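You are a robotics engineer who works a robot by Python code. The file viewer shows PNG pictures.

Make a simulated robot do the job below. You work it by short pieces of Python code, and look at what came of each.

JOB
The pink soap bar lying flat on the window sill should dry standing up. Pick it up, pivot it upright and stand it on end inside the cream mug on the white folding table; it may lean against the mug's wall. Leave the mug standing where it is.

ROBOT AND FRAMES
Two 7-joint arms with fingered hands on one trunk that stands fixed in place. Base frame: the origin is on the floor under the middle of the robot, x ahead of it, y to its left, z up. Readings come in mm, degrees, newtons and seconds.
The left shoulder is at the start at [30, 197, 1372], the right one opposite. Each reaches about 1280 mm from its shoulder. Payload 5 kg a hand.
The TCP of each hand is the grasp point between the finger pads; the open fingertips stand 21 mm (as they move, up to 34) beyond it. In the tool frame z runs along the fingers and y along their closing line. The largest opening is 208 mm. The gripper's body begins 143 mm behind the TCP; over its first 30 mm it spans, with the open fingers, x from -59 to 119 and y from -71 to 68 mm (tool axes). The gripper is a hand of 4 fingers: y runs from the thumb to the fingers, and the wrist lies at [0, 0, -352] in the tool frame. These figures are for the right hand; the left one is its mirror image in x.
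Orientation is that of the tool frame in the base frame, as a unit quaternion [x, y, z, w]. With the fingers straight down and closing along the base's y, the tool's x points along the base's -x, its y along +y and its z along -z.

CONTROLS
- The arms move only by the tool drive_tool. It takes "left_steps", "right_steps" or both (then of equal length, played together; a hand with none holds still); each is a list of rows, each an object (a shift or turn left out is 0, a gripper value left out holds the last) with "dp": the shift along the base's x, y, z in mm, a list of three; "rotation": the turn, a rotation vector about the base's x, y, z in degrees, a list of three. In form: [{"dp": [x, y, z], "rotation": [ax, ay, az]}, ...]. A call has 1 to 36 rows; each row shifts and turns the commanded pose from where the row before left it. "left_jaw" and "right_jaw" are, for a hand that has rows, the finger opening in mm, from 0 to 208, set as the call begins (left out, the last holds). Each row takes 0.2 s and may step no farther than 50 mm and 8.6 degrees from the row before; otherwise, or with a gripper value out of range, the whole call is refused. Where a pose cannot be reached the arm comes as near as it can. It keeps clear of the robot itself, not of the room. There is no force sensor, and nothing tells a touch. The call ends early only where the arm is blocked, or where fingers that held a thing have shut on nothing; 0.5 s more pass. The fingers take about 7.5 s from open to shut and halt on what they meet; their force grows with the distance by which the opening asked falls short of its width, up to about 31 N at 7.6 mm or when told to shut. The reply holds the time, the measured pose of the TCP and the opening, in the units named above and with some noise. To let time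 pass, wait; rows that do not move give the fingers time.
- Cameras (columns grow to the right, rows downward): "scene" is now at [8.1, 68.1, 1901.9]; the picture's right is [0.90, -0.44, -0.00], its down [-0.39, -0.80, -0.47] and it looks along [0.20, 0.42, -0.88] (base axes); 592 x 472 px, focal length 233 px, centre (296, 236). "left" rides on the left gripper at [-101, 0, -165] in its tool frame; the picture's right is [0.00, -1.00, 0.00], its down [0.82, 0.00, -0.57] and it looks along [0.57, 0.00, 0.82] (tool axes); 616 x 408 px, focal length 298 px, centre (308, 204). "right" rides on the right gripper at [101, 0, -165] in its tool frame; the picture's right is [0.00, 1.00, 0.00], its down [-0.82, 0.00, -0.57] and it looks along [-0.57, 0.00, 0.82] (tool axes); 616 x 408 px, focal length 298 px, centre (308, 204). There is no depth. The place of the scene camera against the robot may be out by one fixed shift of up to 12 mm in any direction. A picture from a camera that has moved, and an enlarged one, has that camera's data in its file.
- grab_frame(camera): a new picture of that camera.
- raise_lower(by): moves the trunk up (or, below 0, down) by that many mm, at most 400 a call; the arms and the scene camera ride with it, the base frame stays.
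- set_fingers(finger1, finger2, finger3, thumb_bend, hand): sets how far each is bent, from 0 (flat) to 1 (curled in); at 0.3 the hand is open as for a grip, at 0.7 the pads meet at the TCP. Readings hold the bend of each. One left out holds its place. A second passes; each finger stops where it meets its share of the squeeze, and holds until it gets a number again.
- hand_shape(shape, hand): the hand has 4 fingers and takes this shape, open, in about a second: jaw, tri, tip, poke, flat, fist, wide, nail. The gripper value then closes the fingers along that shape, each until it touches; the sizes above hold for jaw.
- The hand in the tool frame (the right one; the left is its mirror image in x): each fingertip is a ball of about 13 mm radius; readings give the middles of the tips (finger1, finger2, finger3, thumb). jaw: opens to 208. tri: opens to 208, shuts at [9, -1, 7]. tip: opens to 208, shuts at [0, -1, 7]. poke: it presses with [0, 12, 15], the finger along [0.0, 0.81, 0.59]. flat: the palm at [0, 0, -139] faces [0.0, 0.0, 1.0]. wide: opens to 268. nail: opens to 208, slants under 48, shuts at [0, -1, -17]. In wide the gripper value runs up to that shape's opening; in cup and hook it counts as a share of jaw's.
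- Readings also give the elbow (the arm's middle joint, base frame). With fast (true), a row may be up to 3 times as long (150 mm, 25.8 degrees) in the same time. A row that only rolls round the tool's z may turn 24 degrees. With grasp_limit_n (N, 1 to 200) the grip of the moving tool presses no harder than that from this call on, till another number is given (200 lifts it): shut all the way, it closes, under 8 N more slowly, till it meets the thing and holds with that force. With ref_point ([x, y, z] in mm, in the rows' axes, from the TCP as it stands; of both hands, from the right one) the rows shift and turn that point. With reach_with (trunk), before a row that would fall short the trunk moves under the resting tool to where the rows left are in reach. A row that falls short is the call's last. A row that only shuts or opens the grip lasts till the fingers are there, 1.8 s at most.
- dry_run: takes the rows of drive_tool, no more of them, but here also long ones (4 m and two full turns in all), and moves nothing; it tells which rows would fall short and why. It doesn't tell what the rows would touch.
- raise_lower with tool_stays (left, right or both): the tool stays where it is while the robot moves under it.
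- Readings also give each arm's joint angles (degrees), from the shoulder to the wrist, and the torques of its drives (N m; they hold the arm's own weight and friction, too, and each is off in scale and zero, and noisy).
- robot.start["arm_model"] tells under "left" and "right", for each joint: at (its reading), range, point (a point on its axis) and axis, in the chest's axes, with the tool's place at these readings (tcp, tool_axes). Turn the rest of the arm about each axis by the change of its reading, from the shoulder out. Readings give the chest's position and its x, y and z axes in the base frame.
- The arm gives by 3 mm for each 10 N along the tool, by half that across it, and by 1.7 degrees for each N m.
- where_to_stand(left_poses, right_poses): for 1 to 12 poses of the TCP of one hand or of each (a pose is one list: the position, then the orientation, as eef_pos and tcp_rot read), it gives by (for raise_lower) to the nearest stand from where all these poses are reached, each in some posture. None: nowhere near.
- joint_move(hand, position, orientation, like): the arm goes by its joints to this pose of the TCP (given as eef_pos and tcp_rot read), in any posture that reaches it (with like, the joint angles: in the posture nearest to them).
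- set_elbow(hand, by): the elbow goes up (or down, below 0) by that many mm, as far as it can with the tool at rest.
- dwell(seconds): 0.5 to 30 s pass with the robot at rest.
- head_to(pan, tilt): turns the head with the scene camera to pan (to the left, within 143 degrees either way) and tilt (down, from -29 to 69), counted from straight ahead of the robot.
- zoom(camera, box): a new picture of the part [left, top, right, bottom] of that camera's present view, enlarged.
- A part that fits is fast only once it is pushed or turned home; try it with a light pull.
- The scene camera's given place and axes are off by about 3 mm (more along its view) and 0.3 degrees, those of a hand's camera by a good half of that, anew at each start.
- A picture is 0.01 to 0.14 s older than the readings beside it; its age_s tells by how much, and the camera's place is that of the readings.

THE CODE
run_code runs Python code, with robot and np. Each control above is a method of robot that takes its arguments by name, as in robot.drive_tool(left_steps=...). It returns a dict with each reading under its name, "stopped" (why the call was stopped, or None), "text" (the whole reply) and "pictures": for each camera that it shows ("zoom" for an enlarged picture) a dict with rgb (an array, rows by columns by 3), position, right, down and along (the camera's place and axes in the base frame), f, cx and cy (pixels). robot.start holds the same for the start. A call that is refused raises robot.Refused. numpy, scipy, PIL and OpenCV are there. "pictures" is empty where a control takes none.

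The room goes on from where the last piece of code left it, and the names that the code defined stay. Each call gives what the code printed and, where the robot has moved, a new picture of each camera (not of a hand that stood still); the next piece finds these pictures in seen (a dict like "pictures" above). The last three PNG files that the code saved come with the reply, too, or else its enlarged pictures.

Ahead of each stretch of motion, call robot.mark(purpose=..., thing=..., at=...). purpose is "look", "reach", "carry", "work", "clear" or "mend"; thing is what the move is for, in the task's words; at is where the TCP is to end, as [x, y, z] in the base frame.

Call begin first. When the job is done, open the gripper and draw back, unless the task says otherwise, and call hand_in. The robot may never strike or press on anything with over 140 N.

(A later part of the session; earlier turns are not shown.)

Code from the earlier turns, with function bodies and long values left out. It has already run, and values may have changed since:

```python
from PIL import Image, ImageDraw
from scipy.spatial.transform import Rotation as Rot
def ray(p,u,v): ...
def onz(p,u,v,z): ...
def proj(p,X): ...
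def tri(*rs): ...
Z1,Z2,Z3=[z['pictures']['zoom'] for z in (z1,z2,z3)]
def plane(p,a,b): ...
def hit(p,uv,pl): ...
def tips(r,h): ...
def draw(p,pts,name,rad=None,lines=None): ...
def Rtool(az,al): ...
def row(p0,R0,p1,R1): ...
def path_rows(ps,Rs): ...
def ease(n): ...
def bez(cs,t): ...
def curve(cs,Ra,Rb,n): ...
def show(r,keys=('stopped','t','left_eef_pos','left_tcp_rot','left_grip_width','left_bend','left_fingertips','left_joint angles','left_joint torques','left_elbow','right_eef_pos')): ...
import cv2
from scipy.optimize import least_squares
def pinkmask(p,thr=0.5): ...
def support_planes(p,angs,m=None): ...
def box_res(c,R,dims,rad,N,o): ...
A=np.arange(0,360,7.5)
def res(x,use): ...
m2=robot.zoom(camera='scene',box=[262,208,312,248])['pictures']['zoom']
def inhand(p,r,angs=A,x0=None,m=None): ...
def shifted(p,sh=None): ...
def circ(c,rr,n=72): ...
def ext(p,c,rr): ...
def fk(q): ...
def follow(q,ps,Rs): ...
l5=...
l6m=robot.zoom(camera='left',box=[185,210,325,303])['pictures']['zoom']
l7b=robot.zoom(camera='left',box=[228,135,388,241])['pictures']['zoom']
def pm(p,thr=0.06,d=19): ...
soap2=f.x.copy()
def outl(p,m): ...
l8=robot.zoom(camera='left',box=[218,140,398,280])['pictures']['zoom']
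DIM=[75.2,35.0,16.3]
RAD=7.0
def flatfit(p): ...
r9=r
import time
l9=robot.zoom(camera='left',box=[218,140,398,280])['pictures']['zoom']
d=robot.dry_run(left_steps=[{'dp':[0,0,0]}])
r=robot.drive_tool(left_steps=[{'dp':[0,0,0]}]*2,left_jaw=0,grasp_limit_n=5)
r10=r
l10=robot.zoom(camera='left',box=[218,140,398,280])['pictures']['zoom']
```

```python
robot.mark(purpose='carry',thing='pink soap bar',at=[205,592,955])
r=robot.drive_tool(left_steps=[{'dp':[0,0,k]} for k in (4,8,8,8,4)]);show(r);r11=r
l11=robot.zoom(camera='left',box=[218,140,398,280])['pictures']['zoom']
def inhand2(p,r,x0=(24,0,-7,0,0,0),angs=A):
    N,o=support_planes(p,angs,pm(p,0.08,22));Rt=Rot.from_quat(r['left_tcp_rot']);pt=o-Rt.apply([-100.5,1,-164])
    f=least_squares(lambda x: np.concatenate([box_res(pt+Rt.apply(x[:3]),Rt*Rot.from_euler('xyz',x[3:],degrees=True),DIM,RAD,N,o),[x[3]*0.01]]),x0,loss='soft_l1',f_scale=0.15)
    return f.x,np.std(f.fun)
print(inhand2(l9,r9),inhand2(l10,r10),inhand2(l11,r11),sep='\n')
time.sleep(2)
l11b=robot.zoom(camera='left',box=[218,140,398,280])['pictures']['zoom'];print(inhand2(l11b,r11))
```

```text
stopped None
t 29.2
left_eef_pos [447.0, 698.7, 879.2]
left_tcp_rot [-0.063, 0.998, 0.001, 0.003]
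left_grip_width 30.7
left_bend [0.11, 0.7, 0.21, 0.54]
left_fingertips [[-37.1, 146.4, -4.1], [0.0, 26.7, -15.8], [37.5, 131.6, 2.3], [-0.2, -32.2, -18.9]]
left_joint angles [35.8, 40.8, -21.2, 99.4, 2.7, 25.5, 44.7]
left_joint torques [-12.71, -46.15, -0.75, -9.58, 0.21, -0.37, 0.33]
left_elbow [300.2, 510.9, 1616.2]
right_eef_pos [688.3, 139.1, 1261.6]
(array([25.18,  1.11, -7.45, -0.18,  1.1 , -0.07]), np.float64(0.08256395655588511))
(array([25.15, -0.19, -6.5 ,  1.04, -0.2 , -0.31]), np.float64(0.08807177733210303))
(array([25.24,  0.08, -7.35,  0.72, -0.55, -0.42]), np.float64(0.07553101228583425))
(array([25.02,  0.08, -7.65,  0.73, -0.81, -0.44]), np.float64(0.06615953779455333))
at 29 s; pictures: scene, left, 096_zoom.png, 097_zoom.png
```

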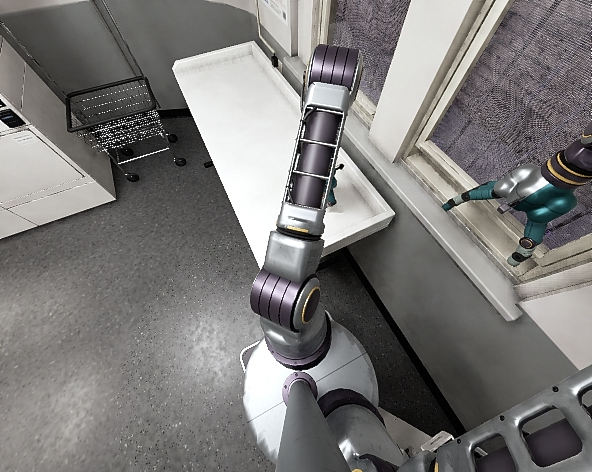

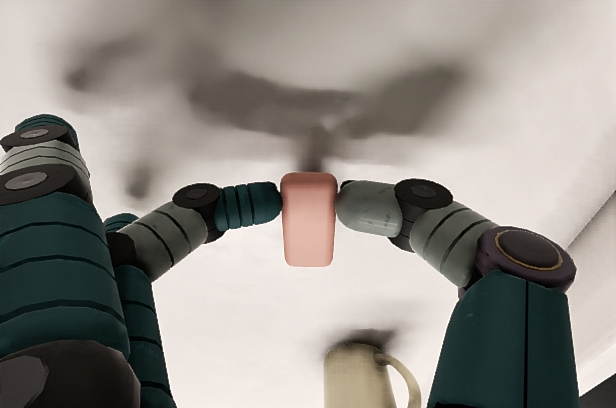

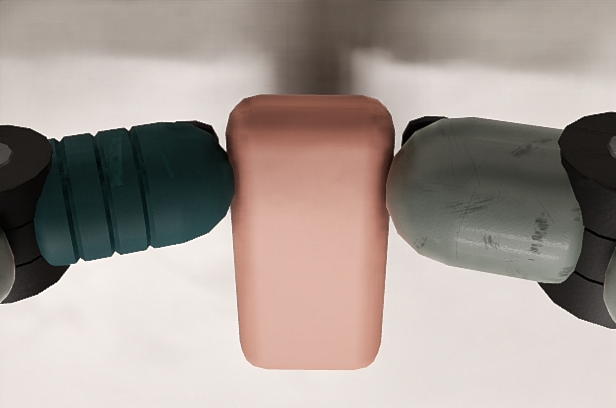

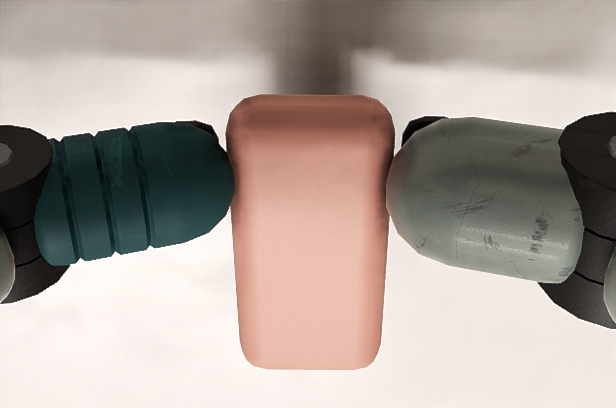

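```python
lm=robot.zoom(camera='left',box=[300,315,440,408])['pictures']['zoom']
print(onz(seen['left'],352,342.5,849),onz(l6m,318,50,849),onz(Z2,285,91,849))
AZ=-45;AL2=83
Rm=Rtool(AZ,AL2);ua=np.array([np.cos(np.radians(AZ)),np.sin(np.radians(AZ)),0])
mg=np.array([185,611.3,939.])
top_tool=np.array([-5.5,0,-7.4])
ph=mg+19*ua-Rm.apply(top_tool);ph[2]=1024
pc=np.array(r11['left_eef_pos']);Rc=Rot.from_quat(r11['left_tcp_rot'])
ps,Rs=curve([pc,pc+[-15,0,130],ph+[90,40,15],ph],Rc,Rm,32)
rows=path_rows(ps,Rs)
print(ph,max(np.linalg.norm(x['dp']) for x in rows),max(np.linalg.norm(x['rotation']) for x in rows))
G=np.array([[x,y,z] for x in np.linspace(-63,63,7) for y in np.linspace(-115,177,15) for z in np.linspace(-221,15,12)])
cl=[]
for p_,R_ in zip(ps,Rs):
    W_=p_+R_.apply(G);dr=np.maximum(np.hypot(*(W_[:,:2]-mg[:2]).T)-75,0);dz=np.maximum(W_[:,2]-mg[2],0);cl.append((np.hypot(dr,dz).min(),W_[:,2].min()-848))
print(np.min(cl,0))
t=robot.dry_run(left_steps=rows+[{'dp':[0,0,-70]}])['text'];print(t)
if t.startswith('every row') and np.min(cl,0)[0]>10:
    robot.mark(purpose='carry',thing='pink soap bar',at=[round(ph[0]),round(ph[1]),956])
    r=robot.drive_tool(left_steps=rows);show(r);r12=r
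    l12=robot.zoom(camera='left',box=[128,160,488,400])['pictures']['zoom']
    m12=robot.zoom(camera='scene',box=[256,192,316,240])['pictures']['zoom']
```

```text
[224.76 618.72 849.  ] [227.13 615.97 849.  ] [225.45 613.16 849.  ]
[ 203.15  593.15 1024.  ] 16.010719091761562 4.458209944206413
[20.56 15.63]
every row is in reach
left fingertips at the last pose, as now bent (base frame): [[308.0, 697.0, 991.0], [212.0, 624.0, 956.0], [296.0, 689.0, 917.0], [169.0, 585.0, 956.0]]
stopped None
t 35.8
left_eef_pos [204.4, 594.2, 1025.8]
left_tcp_rot [0.285, 0.693, -0.255, 0.612]
left_grip_width 30.7
left_bend [0.11, 0.7, 0.21, 0.54]
left_fingertips [[-37.1, 146.4, -4.1], [0.0, 26.7, -15.8], [37.5, 131.6, 2.3], [-0.2, -32.2, -18.9]]
left_joint angles [116.5, 56.6, 30.6, 90.3, 23.3, 88.1, -64.5]
left_joint torques [1.32, -45.05, 11.64, -1.27, 2.68, 4.72, -0.02]
left_elbow [-135.4, 636.0, 1460.5]
right_eef_pos [688.3, 139.4, 1261.5]
at 36 s; pictures: scene, left, 099_zoom.png, 102_zoom.png, 103_zoom.png
```

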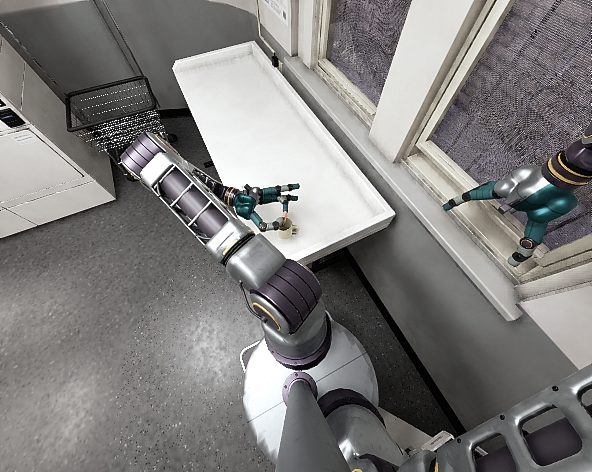

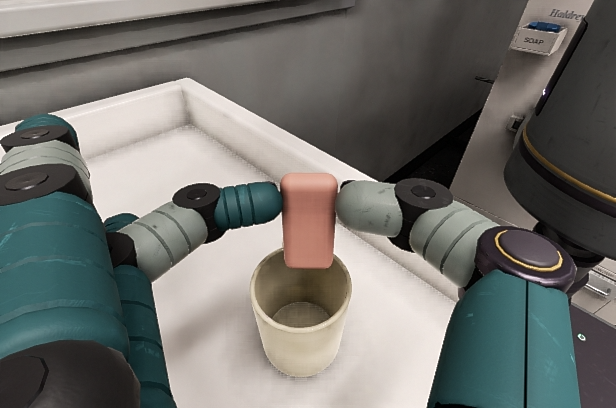

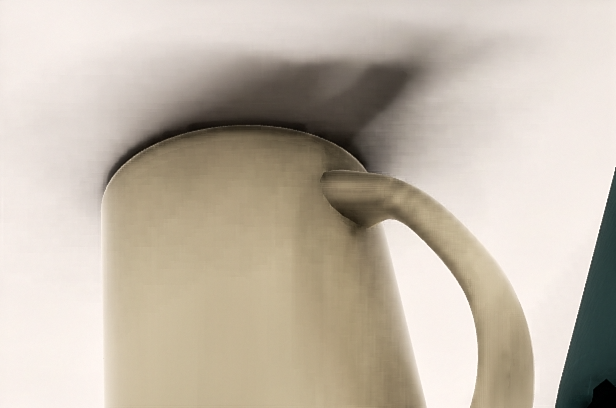

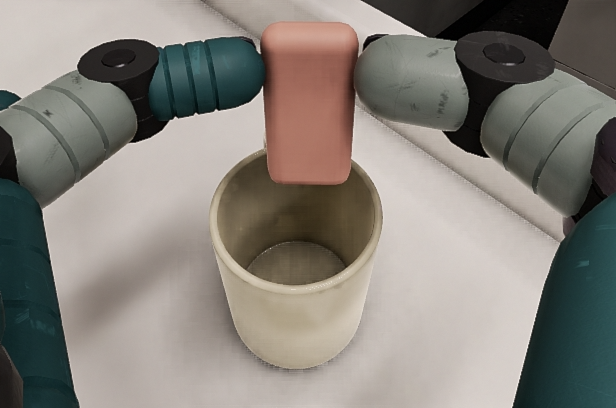

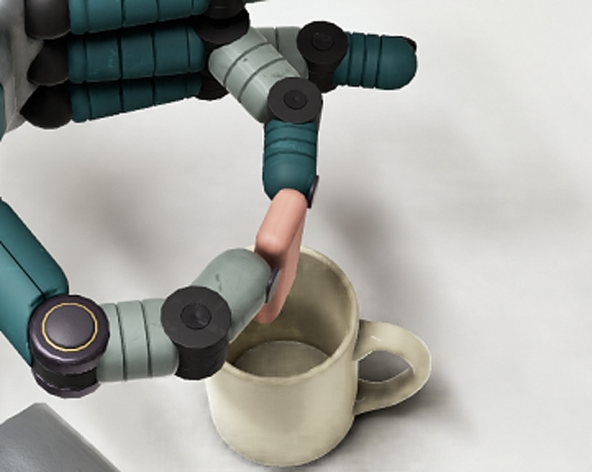

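```python
l12b=robot.zoom(camera='left',box=[196,240,406,380])['pictures']['zoom']
l12s=robot.zoom(camera='left',box=[218,140,398,280])['pictures']['zoom'];print(inhand2(l12s,r12))
def dcurve(p,c,rr,uv):
    q=proj(p,circ(c,rr,720)).astype(np.float32)
    return np.array([cv2.pointPolygonTest(q,(float(a),float(b)),True) for a,b in uv])*np.linalg.norm(np.array(c)-p['position'])/p['f']
uv=[(210,217),(383,213),(297,294),(262,150),(355,162),(230,270),(362,270)]
def rs(x): return np.concatenate([(ext(Z2,x[:3],x[3])-[205,386,224,349])*0.44*0.4,(ext(l6m,x[:3],x[3])-[171,409,221,379])*0.32*0.6,(ext(l5,x[:3],x[3])-[241.5,337.5,236,309])*0.82*0.6,dcurve(l12,x[:3],x[3],uv)])
f=least_squares(rs,[185,610,939,40],diff_step=1e-4);print(f.x,f.fun);mug=f.x.copy()
draw(l12b,[],'a.png',lines=[circ(mug[:3],mug[3]),circ(mug[:3],mug[3]-4),circ([mug[0],mug[1],849],38),circ([mug[0],mug[1],853],34)])
Image.fromarray(l12b['rgb']).save('b.png')
```

```text
(array([ 24.11,  -0.06, -10.27,   1.12,   0.19,  -0.36]), np.float64(0.12234962594718798))
[191.79 611.06 943.74  39.68] [ 0.58  0.37 -0.42 -0.27 -0.72 -1.34  0.32  0.13 -0.44 -0.92 -1.32 -0.83 -0.25  0.82  0.42  0.21  0.43 -0.9  -0.11]
at 36 s; pictures: a.png, b.png
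```

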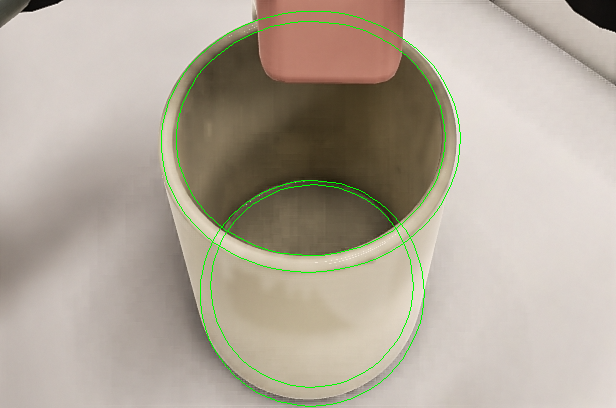

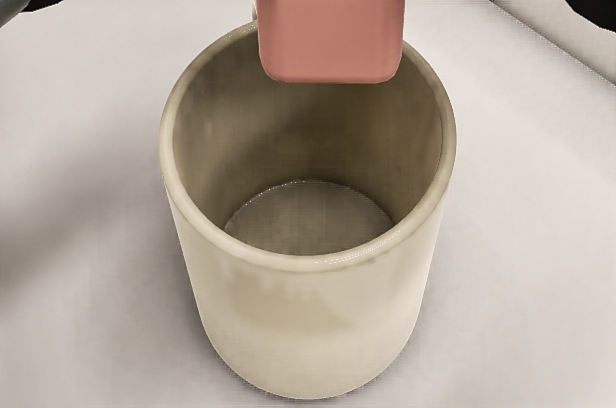

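```python
Rt=Rot.from_quat(r12['left_tcp_rot']);pt=l12['position']-Rt.apply([-100.5,1,-164])
top_tool=np.array([-5.8,0,-8.2])
mg=np.array([192.2,611.8,943.7])
d=mg+19*ua-(pt+Rt.apply(top_tool));d[2]=968-pt[2];print(pt,d)
robot.mark(purpose='carry',thing='pink soap bar',at=[round(pt[0]+d[0]),round(pt[1]+d[1]),960])
ps,Rs=curve([pt,pt+[d[0],d[1],-15],pt+d],Rm,Rm,10)
r=robot.drive_tool(left_steps=path_rows(ps,Rs));show(r);r13=r
l13=robot.zoom(camera='left',box=[188,150,428,310])['pictures']['zoom']
m13=robot.zoom(camera='scene',box=[260,203,312,245])['pictures']['zoom']
```

```text
[ 202.26  594.36 1025.18] [  8.61  -1.27 -57.18]
stopped None
t 38.1
left_eef_pos [213.8, 593.0, 966.8]
left_tcp_rot [0.287, 0.693, -0.251, 0.611]
left_grip_width 30.7
left_bend [0.11, 0.7, 0.21, 0.54]
left_fingertips [[-37.1, 146.4, -4.1], [0.0, 26.7, -15.8], [37.5, 131.6, 2.3], [-0.2, -32.2, -18.9]]
left_joint angles [114.0, 62.7, 29.2, 85.5, 22.2, 86.8, -65.7]
left_joint torques [1.16, -45.74, 10.79, -0.27, 2.6, 4.8, -0.07]
left_elbow [-128.8, 649.1, 1406.7]
right_eef_pos [688.2, 139.3, 1261.5]
at 38 s; pictures: scene, left, 108_zoom.png, 109_zoom.png
```

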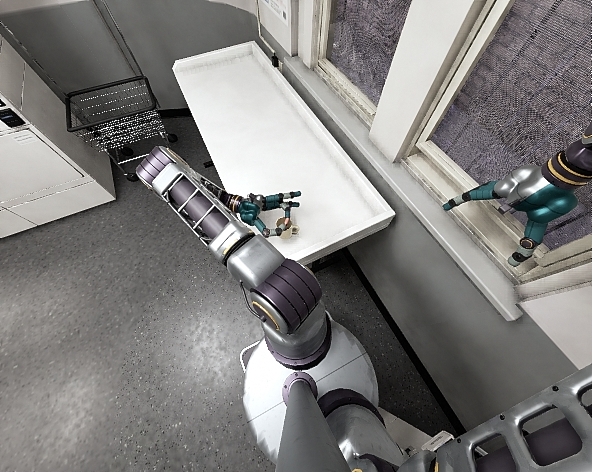

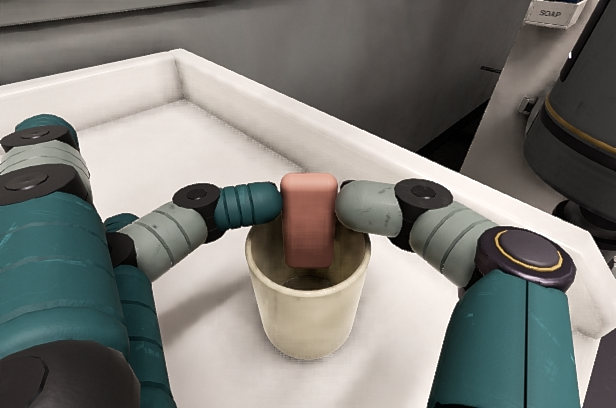

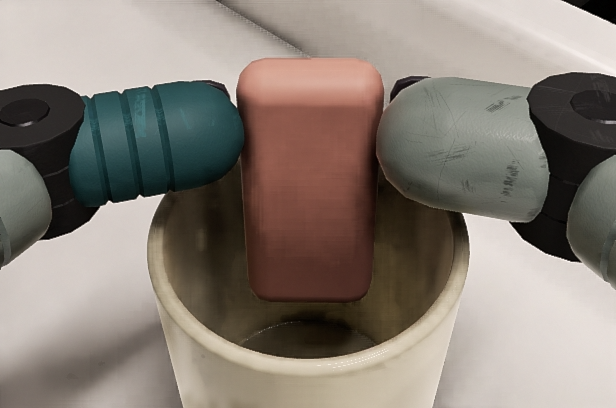

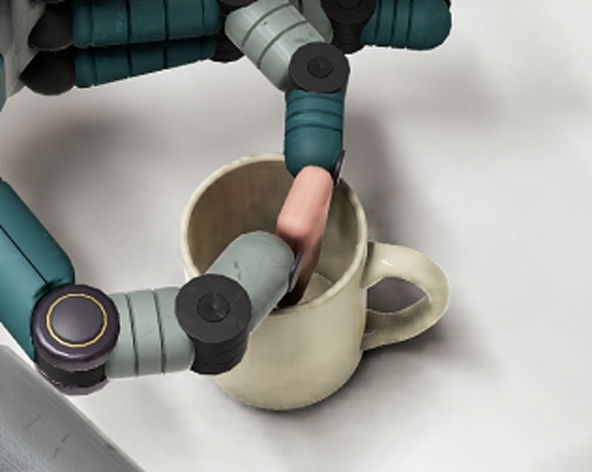

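```python
uv13=[(147.5,255),(469.5,252),(308,378),(161,201),(462,215)]
uv12=[(159.5,140),(456.5,137),(310,271),(252,22),(405,36)]
def rs(x): return np.concatenate([dcurve(l13,x[:3],x[3],uv13),dcurve(l12b,x[:3]+x[4:7],x[3],uv12),x[4:7]*0.3,[(x[3]-39.8)*0.5]])
f=least_squares(rs,[192,611,943,40,0.1,0.1,0.1],jac=lambda x:np.array([(rs(x+0.1*e)-rs(x-0.1*e))/0.2 for e in np.eye(7)]).T);print(f.x,f.fun)
Rt=Rot.from_quat(r13['left_tcp_rot']);pt=l13['position']-Rt.apply([-100.5,1,-164])
va=np.array([-ua[1],ua[0],0])
for n,q in (('top',top_tool),('bottom',[62.5,0,-8.2]),('thumb',r13['left_fingertips'][3]),('finger',r13['left_fingertips'][1])):
    w=pt+Rt.apply(q)-f.x[:3];print(n,w@ua,w@va,w[2])
print(pt,Rt.apply([1,0,0])@np.array([ua,va]).T)
draw(l13,[pt+Rt.apply(r13['left_fingertips'][3])],'a.png',15,lines=[circ(f.x[:3],f.x[3])])
```

```text
[194.75 611.03 940.13  40.17  -0.96  -1.17   0.88] [ 0.14  0.16 -0.06 -0.06  0.07 -0.06  0.4  -0.24  0.39 -0.9  -0.29 -0.35  0.26  0.19]
top 16.700183055797883 0.06712835159553644 32.13036468878886
bottom 8.064506112884903 0.23634159367480378 -35.62128806312808
thumb 5.462285203835856 -32.15035743832679 27.83696728754353
finger 8.358011701717572 26.758855311889015 27.413385891263488
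[211.86 594.06 965.47] [-0.13  0.  ]
at 38 s; pictures: a.png
```

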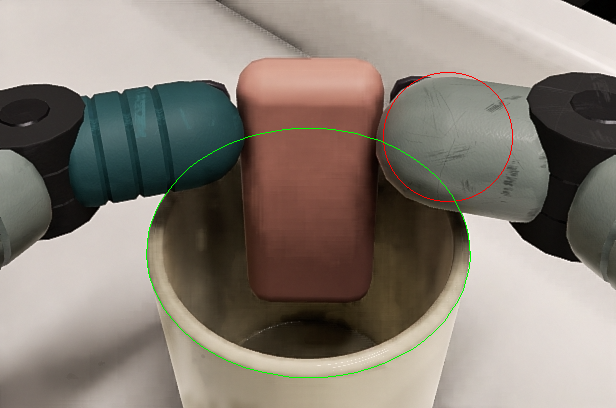

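```python
d=1.5*ua+[0,0,-6.5]
r=robot.drive_tool(left_steps=[{'dp':(d*k).tolist()} for k in (0.4,0.4,0.2)]+[{'dp':[0,0,0]}]);show(r,('stopped','left_eef_pos','left_joint torques','left_grip_width'))
robot.mark(purpose='clear',thing='pink soap bar',at=[130,680,1090])
r=robot.drive_tool(left_steps=[{'dp':[0,0,0]}]*2,left_jaw=47);show(r);r14=r
l14=robot.zoom(camera='left',box=[188,150,428,310])['pictures']['zoom']
m14=robot.zoom(camera='scene',box=[260,203,312,245])['pictures']['zoom']
```

```text
stopped None
left_eef_pos [214.3, 591.5, 960.4]
left_joint torques [1.89, -45.64, 10.49, -1.64, 2.61, 4.78, -0.05]
left_grip_width 30.7
stopped None
t 40.8
left_eef_pos [214.3, 591.6, 960.5]
left_tcp_rot [0.287, 0.693, -0.252, 0.611]
left_grip_width 47.7
left_bend [0.0, 0.66, 0.0, 0.5]
left_fingertips [[-38.0, 163.7, -19.4], [-0.3, 35.9, -15.6], [37.5, 163.3, -19.5], [0.9, -39.8, -16.8]]
left_joint angles [113.8, 63.3, 29.0, 85.2, 22.1, 86.4, -65.9]
left_joint torques [0.93, -45.69, 11.41, -1.28, 2.55, 4.79, -0.03]
left_elbow [-129.1, 649.0, 1402.4]
right_eef_pos [688.2, 139.3, 1261.5]
at 41 s; pictures: scene, left, 113_zoom.png, 114_zoom.png
```

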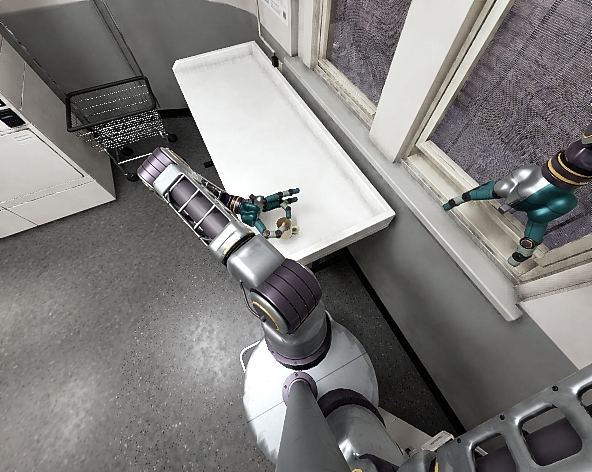

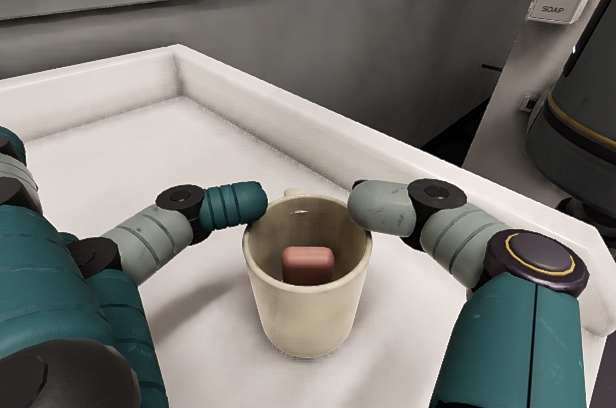

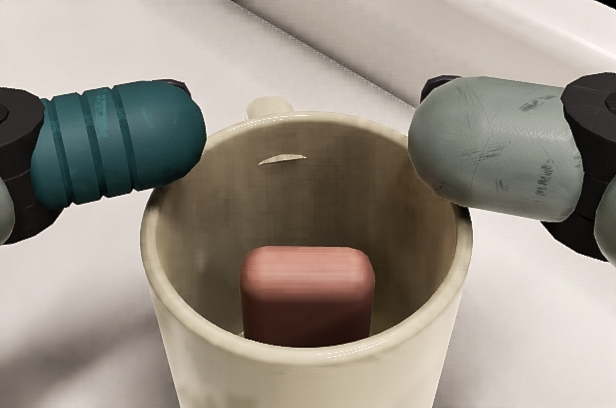

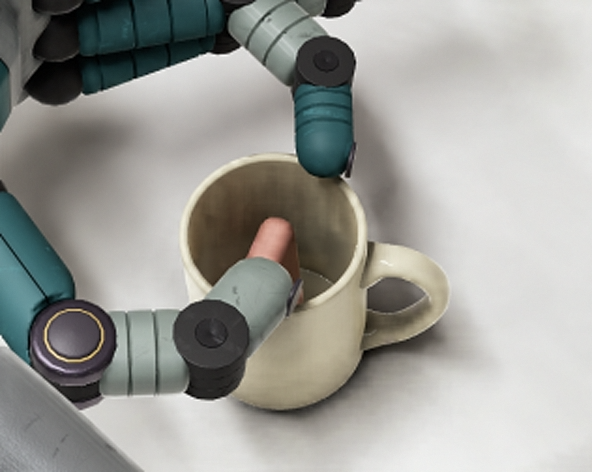

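```python
time.sleep(2)
l15=robot.zoom(camera='left',box=[188,150,428,310])['pictures']['zoom']
m15=robot.zoom(camera='scene',box=[260,203,312,245])['pictures']['zoom']
```

```text
at 41 s; pictures: 116_zoom.png, 117_zoom.png
```

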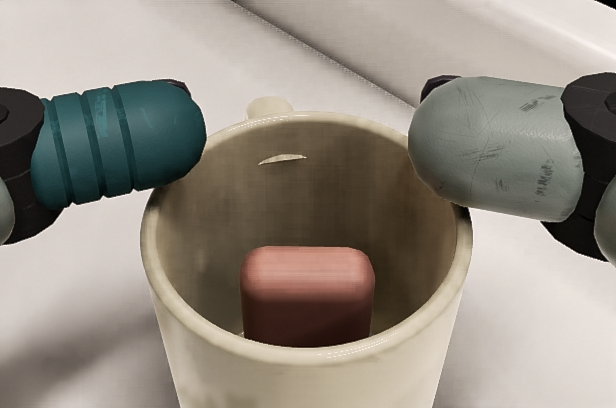

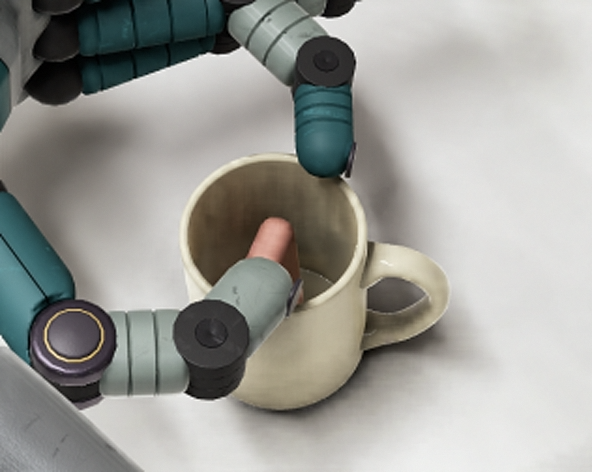

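```python
pc=np.array(r14['left_eef_pos']);pe=pc-120*ua+[0,0,130]
robot.mark(purpose='clear',thing='pink soap bar',at=[round(v) for v in pe])
tt=np.linspace(0,1,15);e=np.sin(tt*np.pi/2)*0.6+0.4*tt*tt*(3-2*tt)
ps=[bez([pc,pc+[0,0,100],pe],t) for t in e]
rows=path_rows(ps,[Rm]*len(ps));print(rows[:2])
t=robot.dry_run(left_steps=rows)['text'];print(t)
if t.startswith('every row'):
    r=robot.drive_tool(left_steps=rows,left_jaw=130);show(r);r16=r
    u_,v_=proj(r['pictures']['left'] if 'left' in r['pictures'] else robot.grab_frame(camera='left')['pictures']['left'],[193,611,905])
    l16=robot.zoom(camera='left',box=[int(u_-90),int(v_-60),int(u_+90),int(v_+60)])['pictures']['zoom']
    m16=robot.zoom(camera='scene',box=[262,208,312,248])['pictures']['zoom']
```

```text
[{'dp': [-0.45229945126664006, 0.45229945126664006, 14.228789879777196], 'rotation': [0.0, 0.0, 0.0]}, {'dp': [-1.603951280731735, 1.603951280731735, 15.208888766295217], 'rotation': [0.0, 0.0, 0.0]}]
every row is in reach
left fingertips at the last pose, as now bent (base frame): [[234.0, 804.0, 1130.0], [144.0, 714.0, 1092.0], [229.0, 810.0, 1056.0], [88.0, 661.0, 1092.0]]
stopped None
t 44.1
left_eef_pos [129.2, 676.9, 1089.4]
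left_tcp_rot [0.287, 0.693, -0.252, 0.611]
left_grip_width 127.8
left_bend [0.0, 0.45, 0.0, 0.46]
left_fingertips [[-38.0, 163.7, -19.4], [-0.7, 78.0, 9.0], [37.6, 163.6, -19.5], [0.1, -79.8, 5.9]]
left_joint angles [118.8, 54.7, 30.2, 77.1, 23.2, 103.0, -60.3]
left_joint torques [2.74, -49.52, 9.97, -6.5, 2.91, 4.45, -0.04]
left_elbow [-149.6, 631.1, 1477.2]
right_eef_pos [688.2, 139.3, 1261.5]
at 44 s; pictures: scene, left, 121_zoom.png, 122_zoom.png
```

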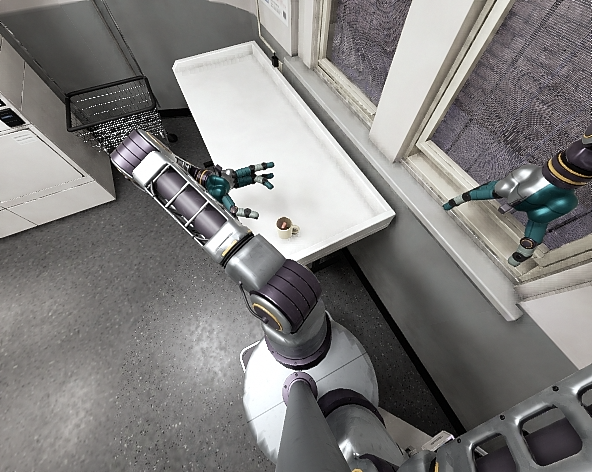

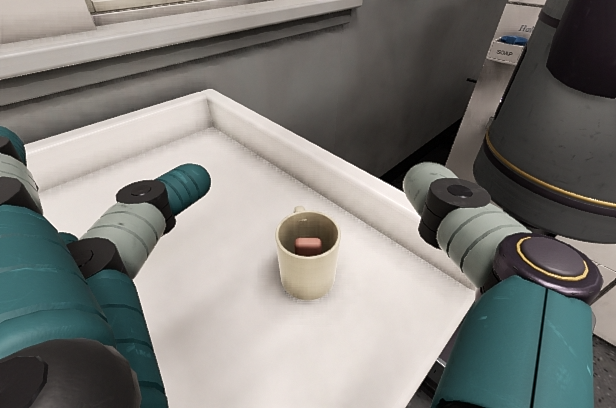

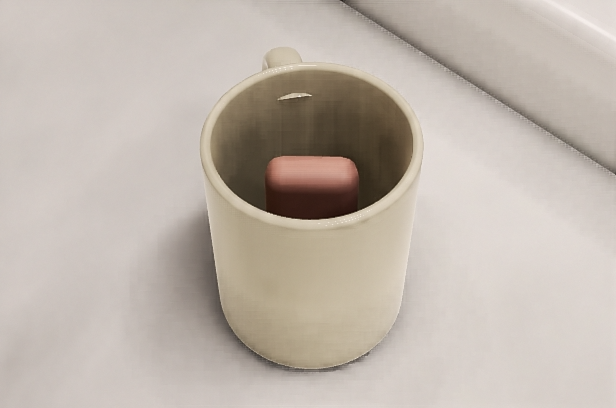

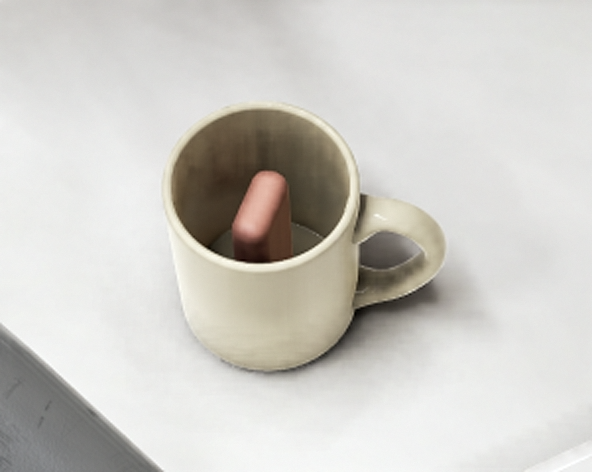

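```python
for n,p,uv in (('before',m2,(255.5,185.5)),('end',m16,(261.5,187))):
    print(n,p['position'],onz(shifted(p),*uv,943))
for n,p,uv in (('before',m2,(440,243)),('hover',m12,(431,364)),('in',m13,(450,288)),('end',m16,(446,244))):
    print(n,'handle',p['position'],onz(shifted(p),*uv,910))
print('soap top',tri(ray(shifted(m16),260,203),ray(l16,312,166)))
```

```text
before [   8.6   65.8 1902.1] [193.41 606.03 943.  ]
end [   4.    69.9 1902. ] [192.8  605.95 943.  ]
before handle [   8.6   65.8 1902.1] [257.05 566.3  910.  ]
hover handle [   4.4   69.7 1902.4] [256.21 564.89 910.  ]
in handle [   4.4   69.6 1902.4] [257.04 566.92 910.  ]
end handle [   4.    69.9 1902. ] [256.67 566.5  910.  ]
soap top (array([193.32, 609.22, 926.04]), [np.float64(0.7463424269926252), np.float64(0.7463424269926535)])
at 44 s; pictures: none, as the robot has not moved
```

Request:
hand_in()

```text
Handed in.
```

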